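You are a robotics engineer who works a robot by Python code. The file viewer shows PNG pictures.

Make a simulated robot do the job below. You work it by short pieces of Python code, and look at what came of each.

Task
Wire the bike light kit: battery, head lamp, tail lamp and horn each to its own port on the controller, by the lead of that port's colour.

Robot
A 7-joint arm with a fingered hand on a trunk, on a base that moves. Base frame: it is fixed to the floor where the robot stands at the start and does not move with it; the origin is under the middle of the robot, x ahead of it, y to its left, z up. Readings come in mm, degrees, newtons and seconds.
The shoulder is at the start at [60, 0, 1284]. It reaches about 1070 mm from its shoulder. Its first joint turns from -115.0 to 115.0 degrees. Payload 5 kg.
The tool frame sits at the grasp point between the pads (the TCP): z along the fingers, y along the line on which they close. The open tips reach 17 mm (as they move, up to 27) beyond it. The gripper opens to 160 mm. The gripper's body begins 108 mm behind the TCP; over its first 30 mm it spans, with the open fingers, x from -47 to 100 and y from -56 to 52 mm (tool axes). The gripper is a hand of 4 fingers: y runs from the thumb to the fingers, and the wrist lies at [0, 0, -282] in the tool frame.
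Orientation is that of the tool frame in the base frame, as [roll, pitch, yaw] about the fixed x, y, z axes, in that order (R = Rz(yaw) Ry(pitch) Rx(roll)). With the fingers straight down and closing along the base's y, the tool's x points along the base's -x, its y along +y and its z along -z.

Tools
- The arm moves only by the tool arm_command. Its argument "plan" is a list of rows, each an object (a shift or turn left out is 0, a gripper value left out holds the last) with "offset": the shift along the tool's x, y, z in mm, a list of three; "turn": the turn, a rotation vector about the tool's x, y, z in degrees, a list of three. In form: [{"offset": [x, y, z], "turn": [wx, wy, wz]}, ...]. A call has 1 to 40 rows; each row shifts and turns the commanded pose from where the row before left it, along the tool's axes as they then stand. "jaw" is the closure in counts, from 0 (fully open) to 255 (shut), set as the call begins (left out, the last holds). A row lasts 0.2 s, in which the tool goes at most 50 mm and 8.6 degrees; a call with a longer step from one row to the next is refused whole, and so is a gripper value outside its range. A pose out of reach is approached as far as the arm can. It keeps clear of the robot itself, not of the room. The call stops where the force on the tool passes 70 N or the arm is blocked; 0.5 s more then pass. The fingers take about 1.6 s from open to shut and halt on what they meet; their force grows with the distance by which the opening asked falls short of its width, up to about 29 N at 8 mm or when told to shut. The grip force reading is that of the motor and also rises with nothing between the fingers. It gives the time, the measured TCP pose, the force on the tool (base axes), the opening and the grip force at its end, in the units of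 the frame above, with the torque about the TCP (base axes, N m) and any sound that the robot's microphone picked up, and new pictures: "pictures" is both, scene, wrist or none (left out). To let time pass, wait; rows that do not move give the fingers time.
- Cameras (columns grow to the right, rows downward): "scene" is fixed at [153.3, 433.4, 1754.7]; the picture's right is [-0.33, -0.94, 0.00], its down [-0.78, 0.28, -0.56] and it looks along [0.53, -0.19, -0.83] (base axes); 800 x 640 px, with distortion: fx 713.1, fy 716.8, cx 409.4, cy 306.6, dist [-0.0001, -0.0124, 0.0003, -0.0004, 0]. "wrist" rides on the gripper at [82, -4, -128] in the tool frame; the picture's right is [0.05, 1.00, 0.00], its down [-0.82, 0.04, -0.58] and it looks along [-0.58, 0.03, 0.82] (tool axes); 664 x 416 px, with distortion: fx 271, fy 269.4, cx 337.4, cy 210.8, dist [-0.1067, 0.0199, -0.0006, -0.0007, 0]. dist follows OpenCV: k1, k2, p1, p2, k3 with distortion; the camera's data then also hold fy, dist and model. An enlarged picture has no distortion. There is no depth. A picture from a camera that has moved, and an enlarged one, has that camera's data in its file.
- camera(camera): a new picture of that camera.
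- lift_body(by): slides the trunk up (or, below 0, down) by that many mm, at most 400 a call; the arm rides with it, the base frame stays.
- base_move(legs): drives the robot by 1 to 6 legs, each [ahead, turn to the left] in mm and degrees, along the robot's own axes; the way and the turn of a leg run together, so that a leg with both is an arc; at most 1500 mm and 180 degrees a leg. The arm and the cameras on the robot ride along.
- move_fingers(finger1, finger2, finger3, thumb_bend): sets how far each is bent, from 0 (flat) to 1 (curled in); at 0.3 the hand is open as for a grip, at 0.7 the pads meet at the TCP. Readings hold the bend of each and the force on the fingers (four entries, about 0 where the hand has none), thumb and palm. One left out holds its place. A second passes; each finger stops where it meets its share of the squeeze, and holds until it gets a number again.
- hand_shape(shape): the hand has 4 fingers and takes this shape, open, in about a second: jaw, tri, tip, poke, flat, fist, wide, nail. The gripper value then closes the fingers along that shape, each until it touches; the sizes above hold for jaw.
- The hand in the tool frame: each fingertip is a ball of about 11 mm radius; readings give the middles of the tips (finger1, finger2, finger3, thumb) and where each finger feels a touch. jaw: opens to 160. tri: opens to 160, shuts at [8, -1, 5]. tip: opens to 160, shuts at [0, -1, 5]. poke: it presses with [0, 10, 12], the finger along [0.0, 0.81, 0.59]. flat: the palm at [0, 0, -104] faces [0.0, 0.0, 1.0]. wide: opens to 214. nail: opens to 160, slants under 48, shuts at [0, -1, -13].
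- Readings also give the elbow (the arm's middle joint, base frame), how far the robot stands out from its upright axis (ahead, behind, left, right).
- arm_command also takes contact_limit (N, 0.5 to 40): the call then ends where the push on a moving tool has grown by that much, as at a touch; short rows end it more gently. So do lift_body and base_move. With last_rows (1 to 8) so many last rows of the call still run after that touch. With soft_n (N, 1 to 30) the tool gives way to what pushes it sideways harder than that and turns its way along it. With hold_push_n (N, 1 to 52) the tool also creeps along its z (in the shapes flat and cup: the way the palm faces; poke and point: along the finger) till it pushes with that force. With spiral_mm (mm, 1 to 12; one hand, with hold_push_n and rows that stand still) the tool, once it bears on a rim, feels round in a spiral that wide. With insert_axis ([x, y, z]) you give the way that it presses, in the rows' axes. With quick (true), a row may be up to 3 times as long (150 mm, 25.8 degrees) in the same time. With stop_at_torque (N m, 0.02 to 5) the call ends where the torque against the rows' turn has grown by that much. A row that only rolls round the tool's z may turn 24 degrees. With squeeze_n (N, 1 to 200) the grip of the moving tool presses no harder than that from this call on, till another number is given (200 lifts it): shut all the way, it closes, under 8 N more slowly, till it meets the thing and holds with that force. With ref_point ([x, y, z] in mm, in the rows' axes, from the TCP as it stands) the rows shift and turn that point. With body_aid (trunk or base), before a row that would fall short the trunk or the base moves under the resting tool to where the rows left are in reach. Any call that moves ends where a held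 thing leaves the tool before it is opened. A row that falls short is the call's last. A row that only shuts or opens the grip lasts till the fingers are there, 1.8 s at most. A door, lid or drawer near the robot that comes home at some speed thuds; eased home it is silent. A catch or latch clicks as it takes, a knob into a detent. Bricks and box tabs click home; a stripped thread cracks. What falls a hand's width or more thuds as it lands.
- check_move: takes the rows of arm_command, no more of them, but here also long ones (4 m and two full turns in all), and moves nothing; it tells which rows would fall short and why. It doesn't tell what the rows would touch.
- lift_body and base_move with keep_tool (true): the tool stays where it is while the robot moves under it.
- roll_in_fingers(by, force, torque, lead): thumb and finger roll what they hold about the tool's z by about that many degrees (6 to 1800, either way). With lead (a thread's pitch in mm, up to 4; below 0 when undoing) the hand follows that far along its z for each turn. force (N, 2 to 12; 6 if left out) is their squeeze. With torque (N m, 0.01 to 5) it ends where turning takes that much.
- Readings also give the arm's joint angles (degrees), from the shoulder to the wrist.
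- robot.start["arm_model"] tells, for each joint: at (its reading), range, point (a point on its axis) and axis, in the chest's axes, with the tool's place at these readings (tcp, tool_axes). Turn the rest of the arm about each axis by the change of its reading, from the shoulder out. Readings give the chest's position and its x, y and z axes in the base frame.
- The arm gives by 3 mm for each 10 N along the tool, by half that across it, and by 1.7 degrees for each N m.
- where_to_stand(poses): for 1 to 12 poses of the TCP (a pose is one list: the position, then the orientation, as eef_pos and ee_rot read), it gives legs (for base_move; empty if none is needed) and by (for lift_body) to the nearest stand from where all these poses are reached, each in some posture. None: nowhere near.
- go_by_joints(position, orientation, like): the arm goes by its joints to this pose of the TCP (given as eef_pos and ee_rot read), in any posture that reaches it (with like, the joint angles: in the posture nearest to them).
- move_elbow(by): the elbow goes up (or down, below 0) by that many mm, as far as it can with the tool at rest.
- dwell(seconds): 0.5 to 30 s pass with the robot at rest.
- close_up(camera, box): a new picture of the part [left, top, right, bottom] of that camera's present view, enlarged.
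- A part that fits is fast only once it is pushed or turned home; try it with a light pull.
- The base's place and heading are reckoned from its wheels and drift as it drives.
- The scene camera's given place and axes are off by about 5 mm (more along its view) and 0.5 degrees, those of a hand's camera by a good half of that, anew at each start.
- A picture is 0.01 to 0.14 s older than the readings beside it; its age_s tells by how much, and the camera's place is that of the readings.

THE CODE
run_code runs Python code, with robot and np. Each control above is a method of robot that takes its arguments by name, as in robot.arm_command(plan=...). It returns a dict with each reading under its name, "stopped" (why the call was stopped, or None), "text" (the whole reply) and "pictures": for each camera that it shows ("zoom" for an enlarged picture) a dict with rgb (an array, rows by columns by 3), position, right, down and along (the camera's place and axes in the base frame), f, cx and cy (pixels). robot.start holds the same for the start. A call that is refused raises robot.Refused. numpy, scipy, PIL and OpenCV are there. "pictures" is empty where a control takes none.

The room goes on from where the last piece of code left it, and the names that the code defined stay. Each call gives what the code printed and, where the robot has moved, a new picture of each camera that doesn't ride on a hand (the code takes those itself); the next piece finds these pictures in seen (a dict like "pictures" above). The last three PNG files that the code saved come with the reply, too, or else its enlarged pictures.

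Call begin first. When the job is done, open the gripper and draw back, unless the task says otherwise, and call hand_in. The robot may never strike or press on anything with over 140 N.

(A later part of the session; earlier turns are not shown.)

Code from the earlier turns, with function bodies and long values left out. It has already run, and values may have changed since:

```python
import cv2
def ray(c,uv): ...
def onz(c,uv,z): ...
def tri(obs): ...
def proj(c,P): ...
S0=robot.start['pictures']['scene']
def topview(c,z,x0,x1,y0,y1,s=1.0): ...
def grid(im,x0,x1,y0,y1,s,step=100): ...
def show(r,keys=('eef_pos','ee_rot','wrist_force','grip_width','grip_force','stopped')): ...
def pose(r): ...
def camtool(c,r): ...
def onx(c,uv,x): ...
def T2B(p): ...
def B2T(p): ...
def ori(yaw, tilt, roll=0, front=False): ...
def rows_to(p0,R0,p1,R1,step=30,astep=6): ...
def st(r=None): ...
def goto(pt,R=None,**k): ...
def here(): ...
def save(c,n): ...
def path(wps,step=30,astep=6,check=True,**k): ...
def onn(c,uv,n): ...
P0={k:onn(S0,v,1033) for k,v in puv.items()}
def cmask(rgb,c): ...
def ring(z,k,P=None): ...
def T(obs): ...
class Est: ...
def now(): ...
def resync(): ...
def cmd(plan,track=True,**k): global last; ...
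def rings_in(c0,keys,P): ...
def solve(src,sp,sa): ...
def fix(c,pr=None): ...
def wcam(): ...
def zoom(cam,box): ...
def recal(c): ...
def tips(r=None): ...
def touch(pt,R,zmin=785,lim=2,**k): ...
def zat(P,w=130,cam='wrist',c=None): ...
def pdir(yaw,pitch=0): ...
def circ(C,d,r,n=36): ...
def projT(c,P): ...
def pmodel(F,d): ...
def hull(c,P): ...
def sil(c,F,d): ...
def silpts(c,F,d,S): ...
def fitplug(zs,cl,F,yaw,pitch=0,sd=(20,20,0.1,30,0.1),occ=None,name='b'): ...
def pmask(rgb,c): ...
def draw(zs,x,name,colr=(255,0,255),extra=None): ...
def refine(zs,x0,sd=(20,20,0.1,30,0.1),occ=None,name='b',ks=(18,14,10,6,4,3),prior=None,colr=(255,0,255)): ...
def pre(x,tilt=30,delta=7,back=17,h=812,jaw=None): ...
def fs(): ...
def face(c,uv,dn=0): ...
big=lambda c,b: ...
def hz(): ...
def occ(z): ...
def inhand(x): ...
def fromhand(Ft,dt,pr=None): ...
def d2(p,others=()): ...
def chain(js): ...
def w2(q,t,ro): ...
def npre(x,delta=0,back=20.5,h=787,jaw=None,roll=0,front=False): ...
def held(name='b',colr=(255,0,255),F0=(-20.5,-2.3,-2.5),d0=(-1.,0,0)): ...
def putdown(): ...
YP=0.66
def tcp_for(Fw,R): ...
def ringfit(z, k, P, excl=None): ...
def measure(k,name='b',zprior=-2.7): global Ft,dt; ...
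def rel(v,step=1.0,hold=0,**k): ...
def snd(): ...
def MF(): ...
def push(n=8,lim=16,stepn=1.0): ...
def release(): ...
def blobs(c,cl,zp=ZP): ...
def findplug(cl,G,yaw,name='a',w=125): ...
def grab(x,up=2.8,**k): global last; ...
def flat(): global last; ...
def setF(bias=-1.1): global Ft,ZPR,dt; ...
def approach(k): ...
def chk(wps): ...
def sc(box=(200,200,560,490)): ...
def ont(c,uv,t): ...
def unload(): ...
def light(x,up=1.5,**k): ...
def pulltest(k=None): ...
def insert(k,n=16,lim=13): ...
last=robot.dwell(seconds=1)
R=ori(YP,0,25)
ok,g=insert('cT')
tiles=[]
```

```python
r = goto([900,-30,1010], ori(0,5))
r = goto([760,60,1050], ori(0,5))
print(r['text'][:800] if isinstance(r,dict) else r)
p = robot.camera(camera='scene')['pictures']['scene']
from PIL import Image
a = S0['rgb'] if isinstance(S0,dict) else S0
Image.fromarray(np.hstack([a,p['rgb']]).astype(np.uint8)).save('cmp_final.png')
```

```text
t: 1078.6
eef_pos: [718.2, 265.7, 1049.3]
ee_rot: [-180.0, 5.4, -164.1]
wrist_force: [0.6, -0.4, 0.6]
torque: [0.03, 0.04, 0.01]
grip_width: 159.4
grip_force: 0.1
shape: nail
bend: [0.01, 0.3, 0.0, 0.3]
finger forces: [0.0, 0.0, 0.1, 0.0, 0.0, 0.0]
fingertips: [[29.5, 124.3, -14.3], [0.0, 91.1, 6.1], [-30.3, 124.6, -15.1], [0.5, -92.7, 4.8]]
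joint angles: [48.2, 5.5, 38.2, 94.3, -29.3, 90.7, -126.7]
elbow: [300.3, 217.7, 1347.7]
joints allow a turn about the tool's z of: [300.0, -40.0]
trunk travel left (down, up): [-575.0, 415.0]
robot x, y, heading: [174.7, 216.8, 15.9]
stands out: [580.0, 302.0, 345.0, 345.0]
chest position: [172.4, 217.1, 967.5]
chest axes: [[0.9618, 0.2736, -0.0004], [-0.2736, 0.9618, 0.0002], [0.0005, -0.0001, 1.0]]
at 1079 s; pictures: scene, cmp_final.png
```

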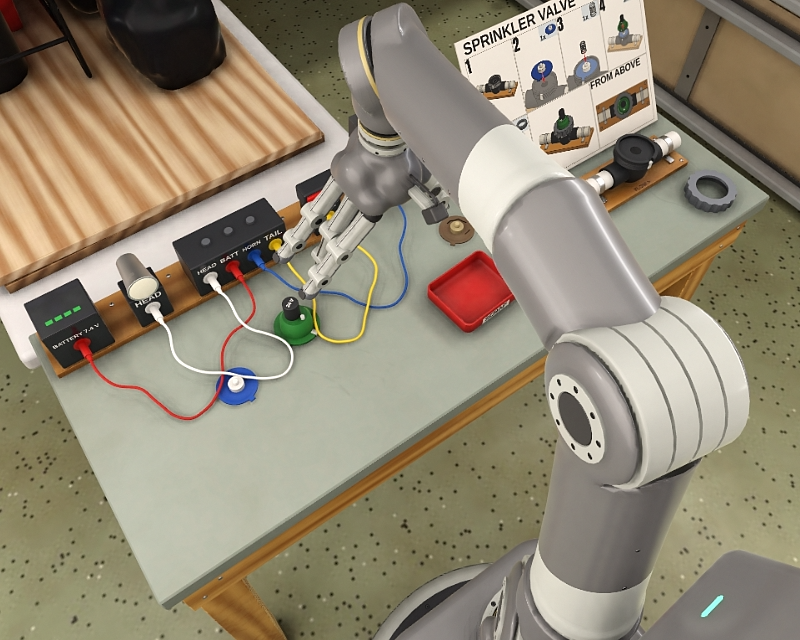

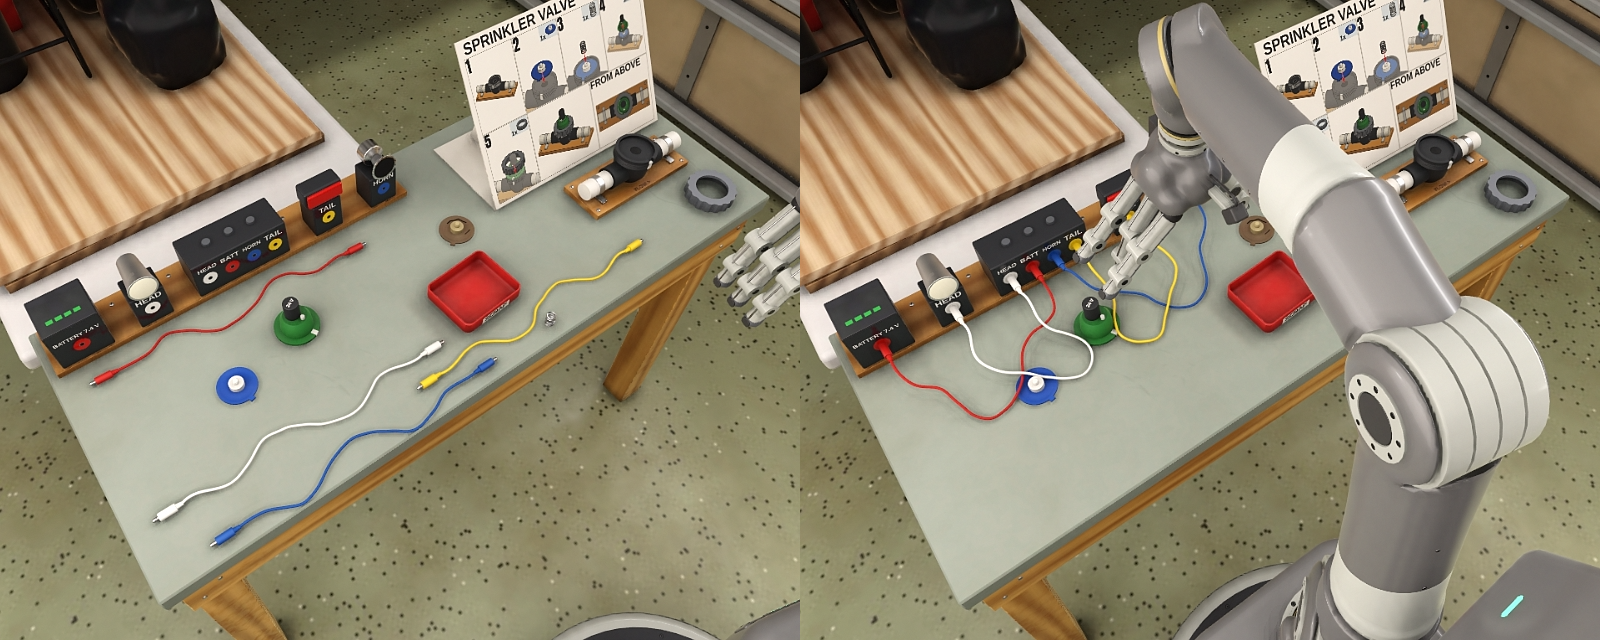

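```python
w = robot.camera(camera='wrist')['pictures']['wrist']
Image.fromarray(w['rgb']).resize((1328,832)).save('w_final.png')
def proj(c,P):
    d=np.array(P,float)-np.array(c['position'])
    return (c['cx']+c['f']*d@np.array(c['right'])/(d@np.array(c['along'])), c['cy']+c['f']*d@np.array(c['down'])/(d@np.array(c['along'])))
ray=np.array(S0['along'])+np.array(S0['right'])*(550-S0['cx'])/S0['f']+np.array(S0['down'])*(319-S0['cy'])/S0['f']
P=np.array(S0['position'])+ray*(788-S0['position'][2])/ray[2]
print(P, proj(w,P))
c,s=np.cos(np.radians(15.8)),np.sin(np.radians(15.8))
print('table frame',c*P[0]+s*P[1],-s*P[0]+c*P[1])
```

```text
[673.79   8.56 788.  ] (np.float64(105.67512805173499), np.float64(-65.90380911586021))
table frame 650.6643669192806 -175.21949772621574
at 1079 s; pictures: w_final.png
```

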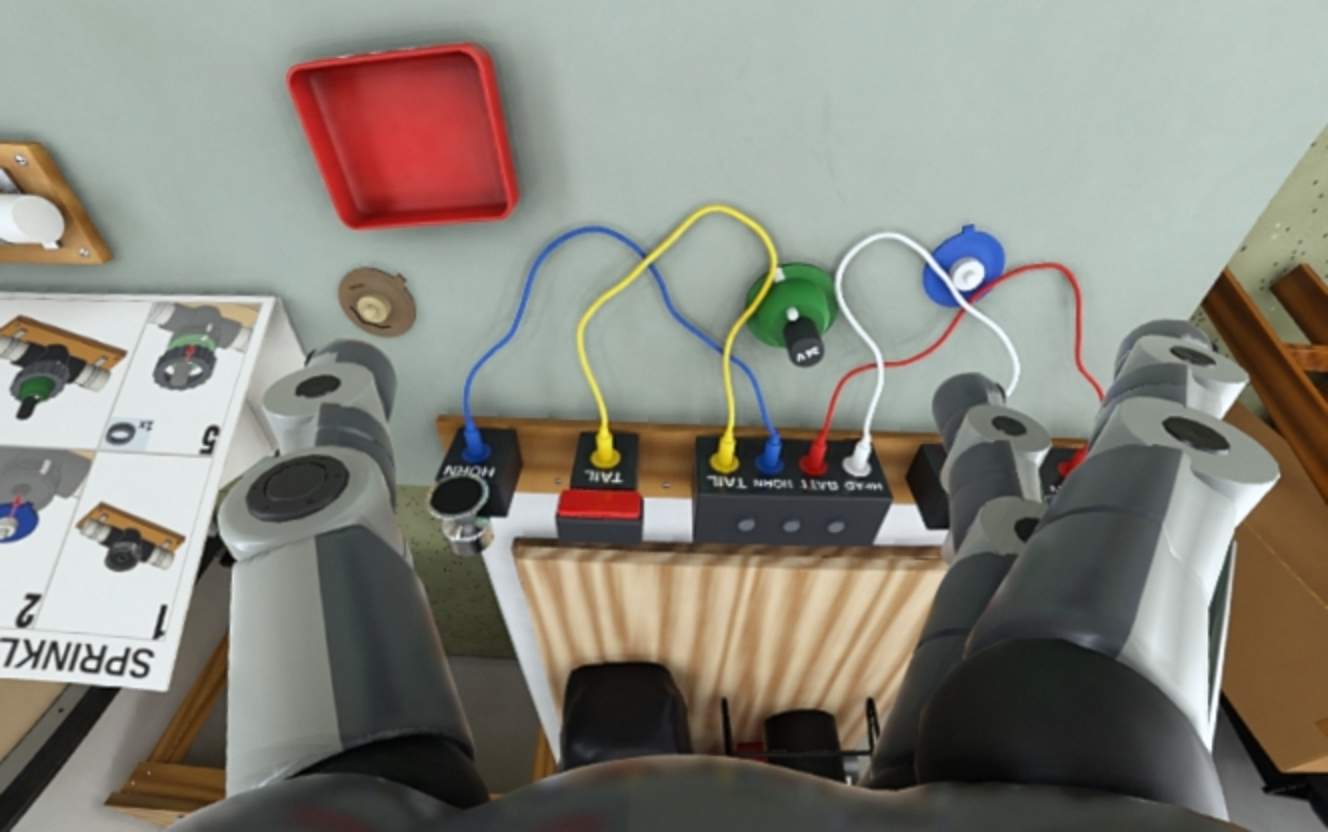

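```python
r = goto([630,20,1080], ori(0,0))
print(r['text'][:300])
w = robot.camera(camera='wrist')['pictures']['wrist']
u=proj(w,P); print(u)
im=Image.fromarray(w['rgb']).resize((1328,832))
from PIL import ImageDraw
d=ImageDraw.Draw(im); d.ellipse([2*u[0]-45,2*u[1]-45,2*u[0]+45,2*u[1]+45],outline=(255,0,255))
im.save('w_final2.png')
```

```text
t: 1080.0
eef_pos: [600.0, 188.8, 1080.2]
ee_rot: [179.9, 0.4, -164.0]
wrist_force: [0.8, -1.1, 0.2]
torque: [0.0, 0.02, -0.02]
grip_width: 159.4
grip_force: 0.0
shape: nail
bend: [0.01, 0.3, 0.0, 0.3]
finger forces: [0.0, 0.0, 0.0, 0.0, 0.0, 0.0]
fingertips: [[29.5, 124.3, -14.3], [0.0, 91.1, 6.1],
(np.float64(202.96761012524416), np.float64(96.31724454767739))
at 1080 s; pictures: scene, w_final2.png
```

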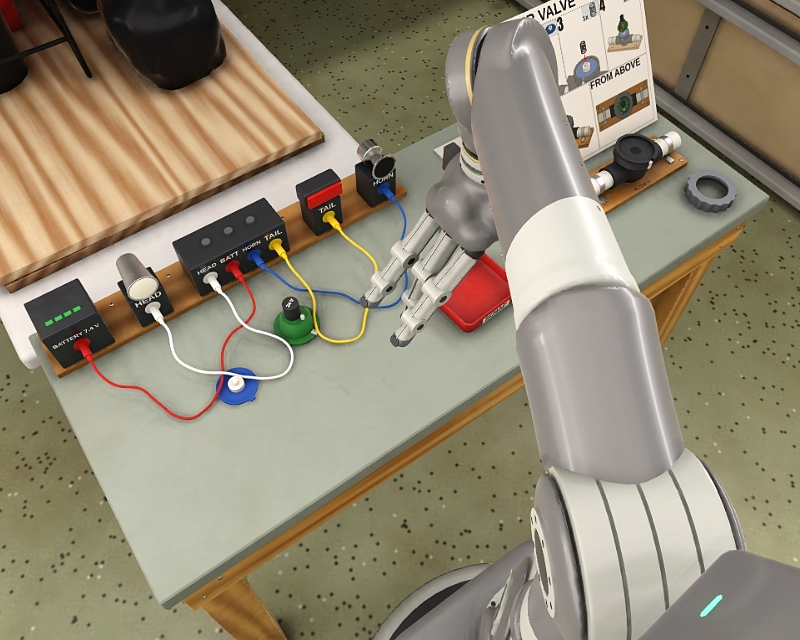

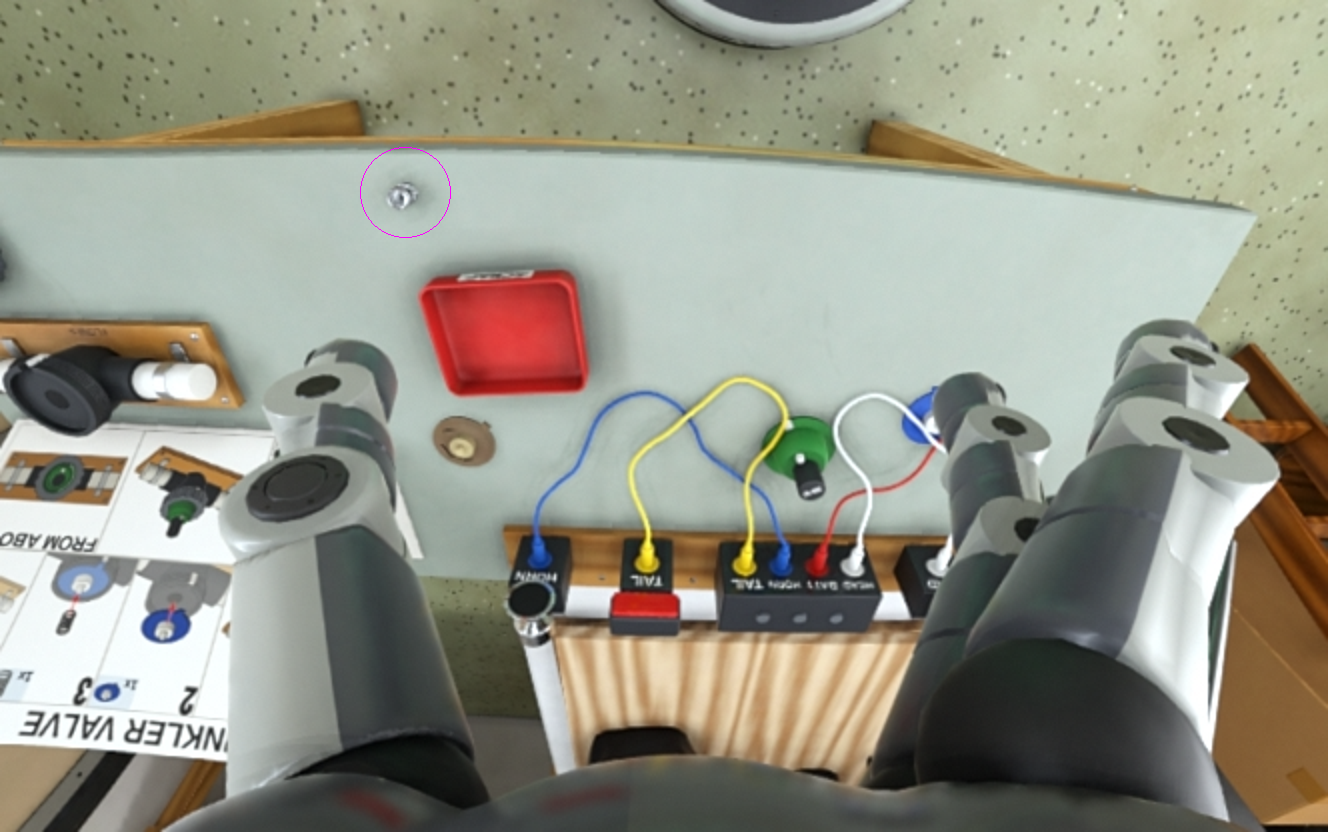

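Request:
hand_in()

```text
Handed in.
```

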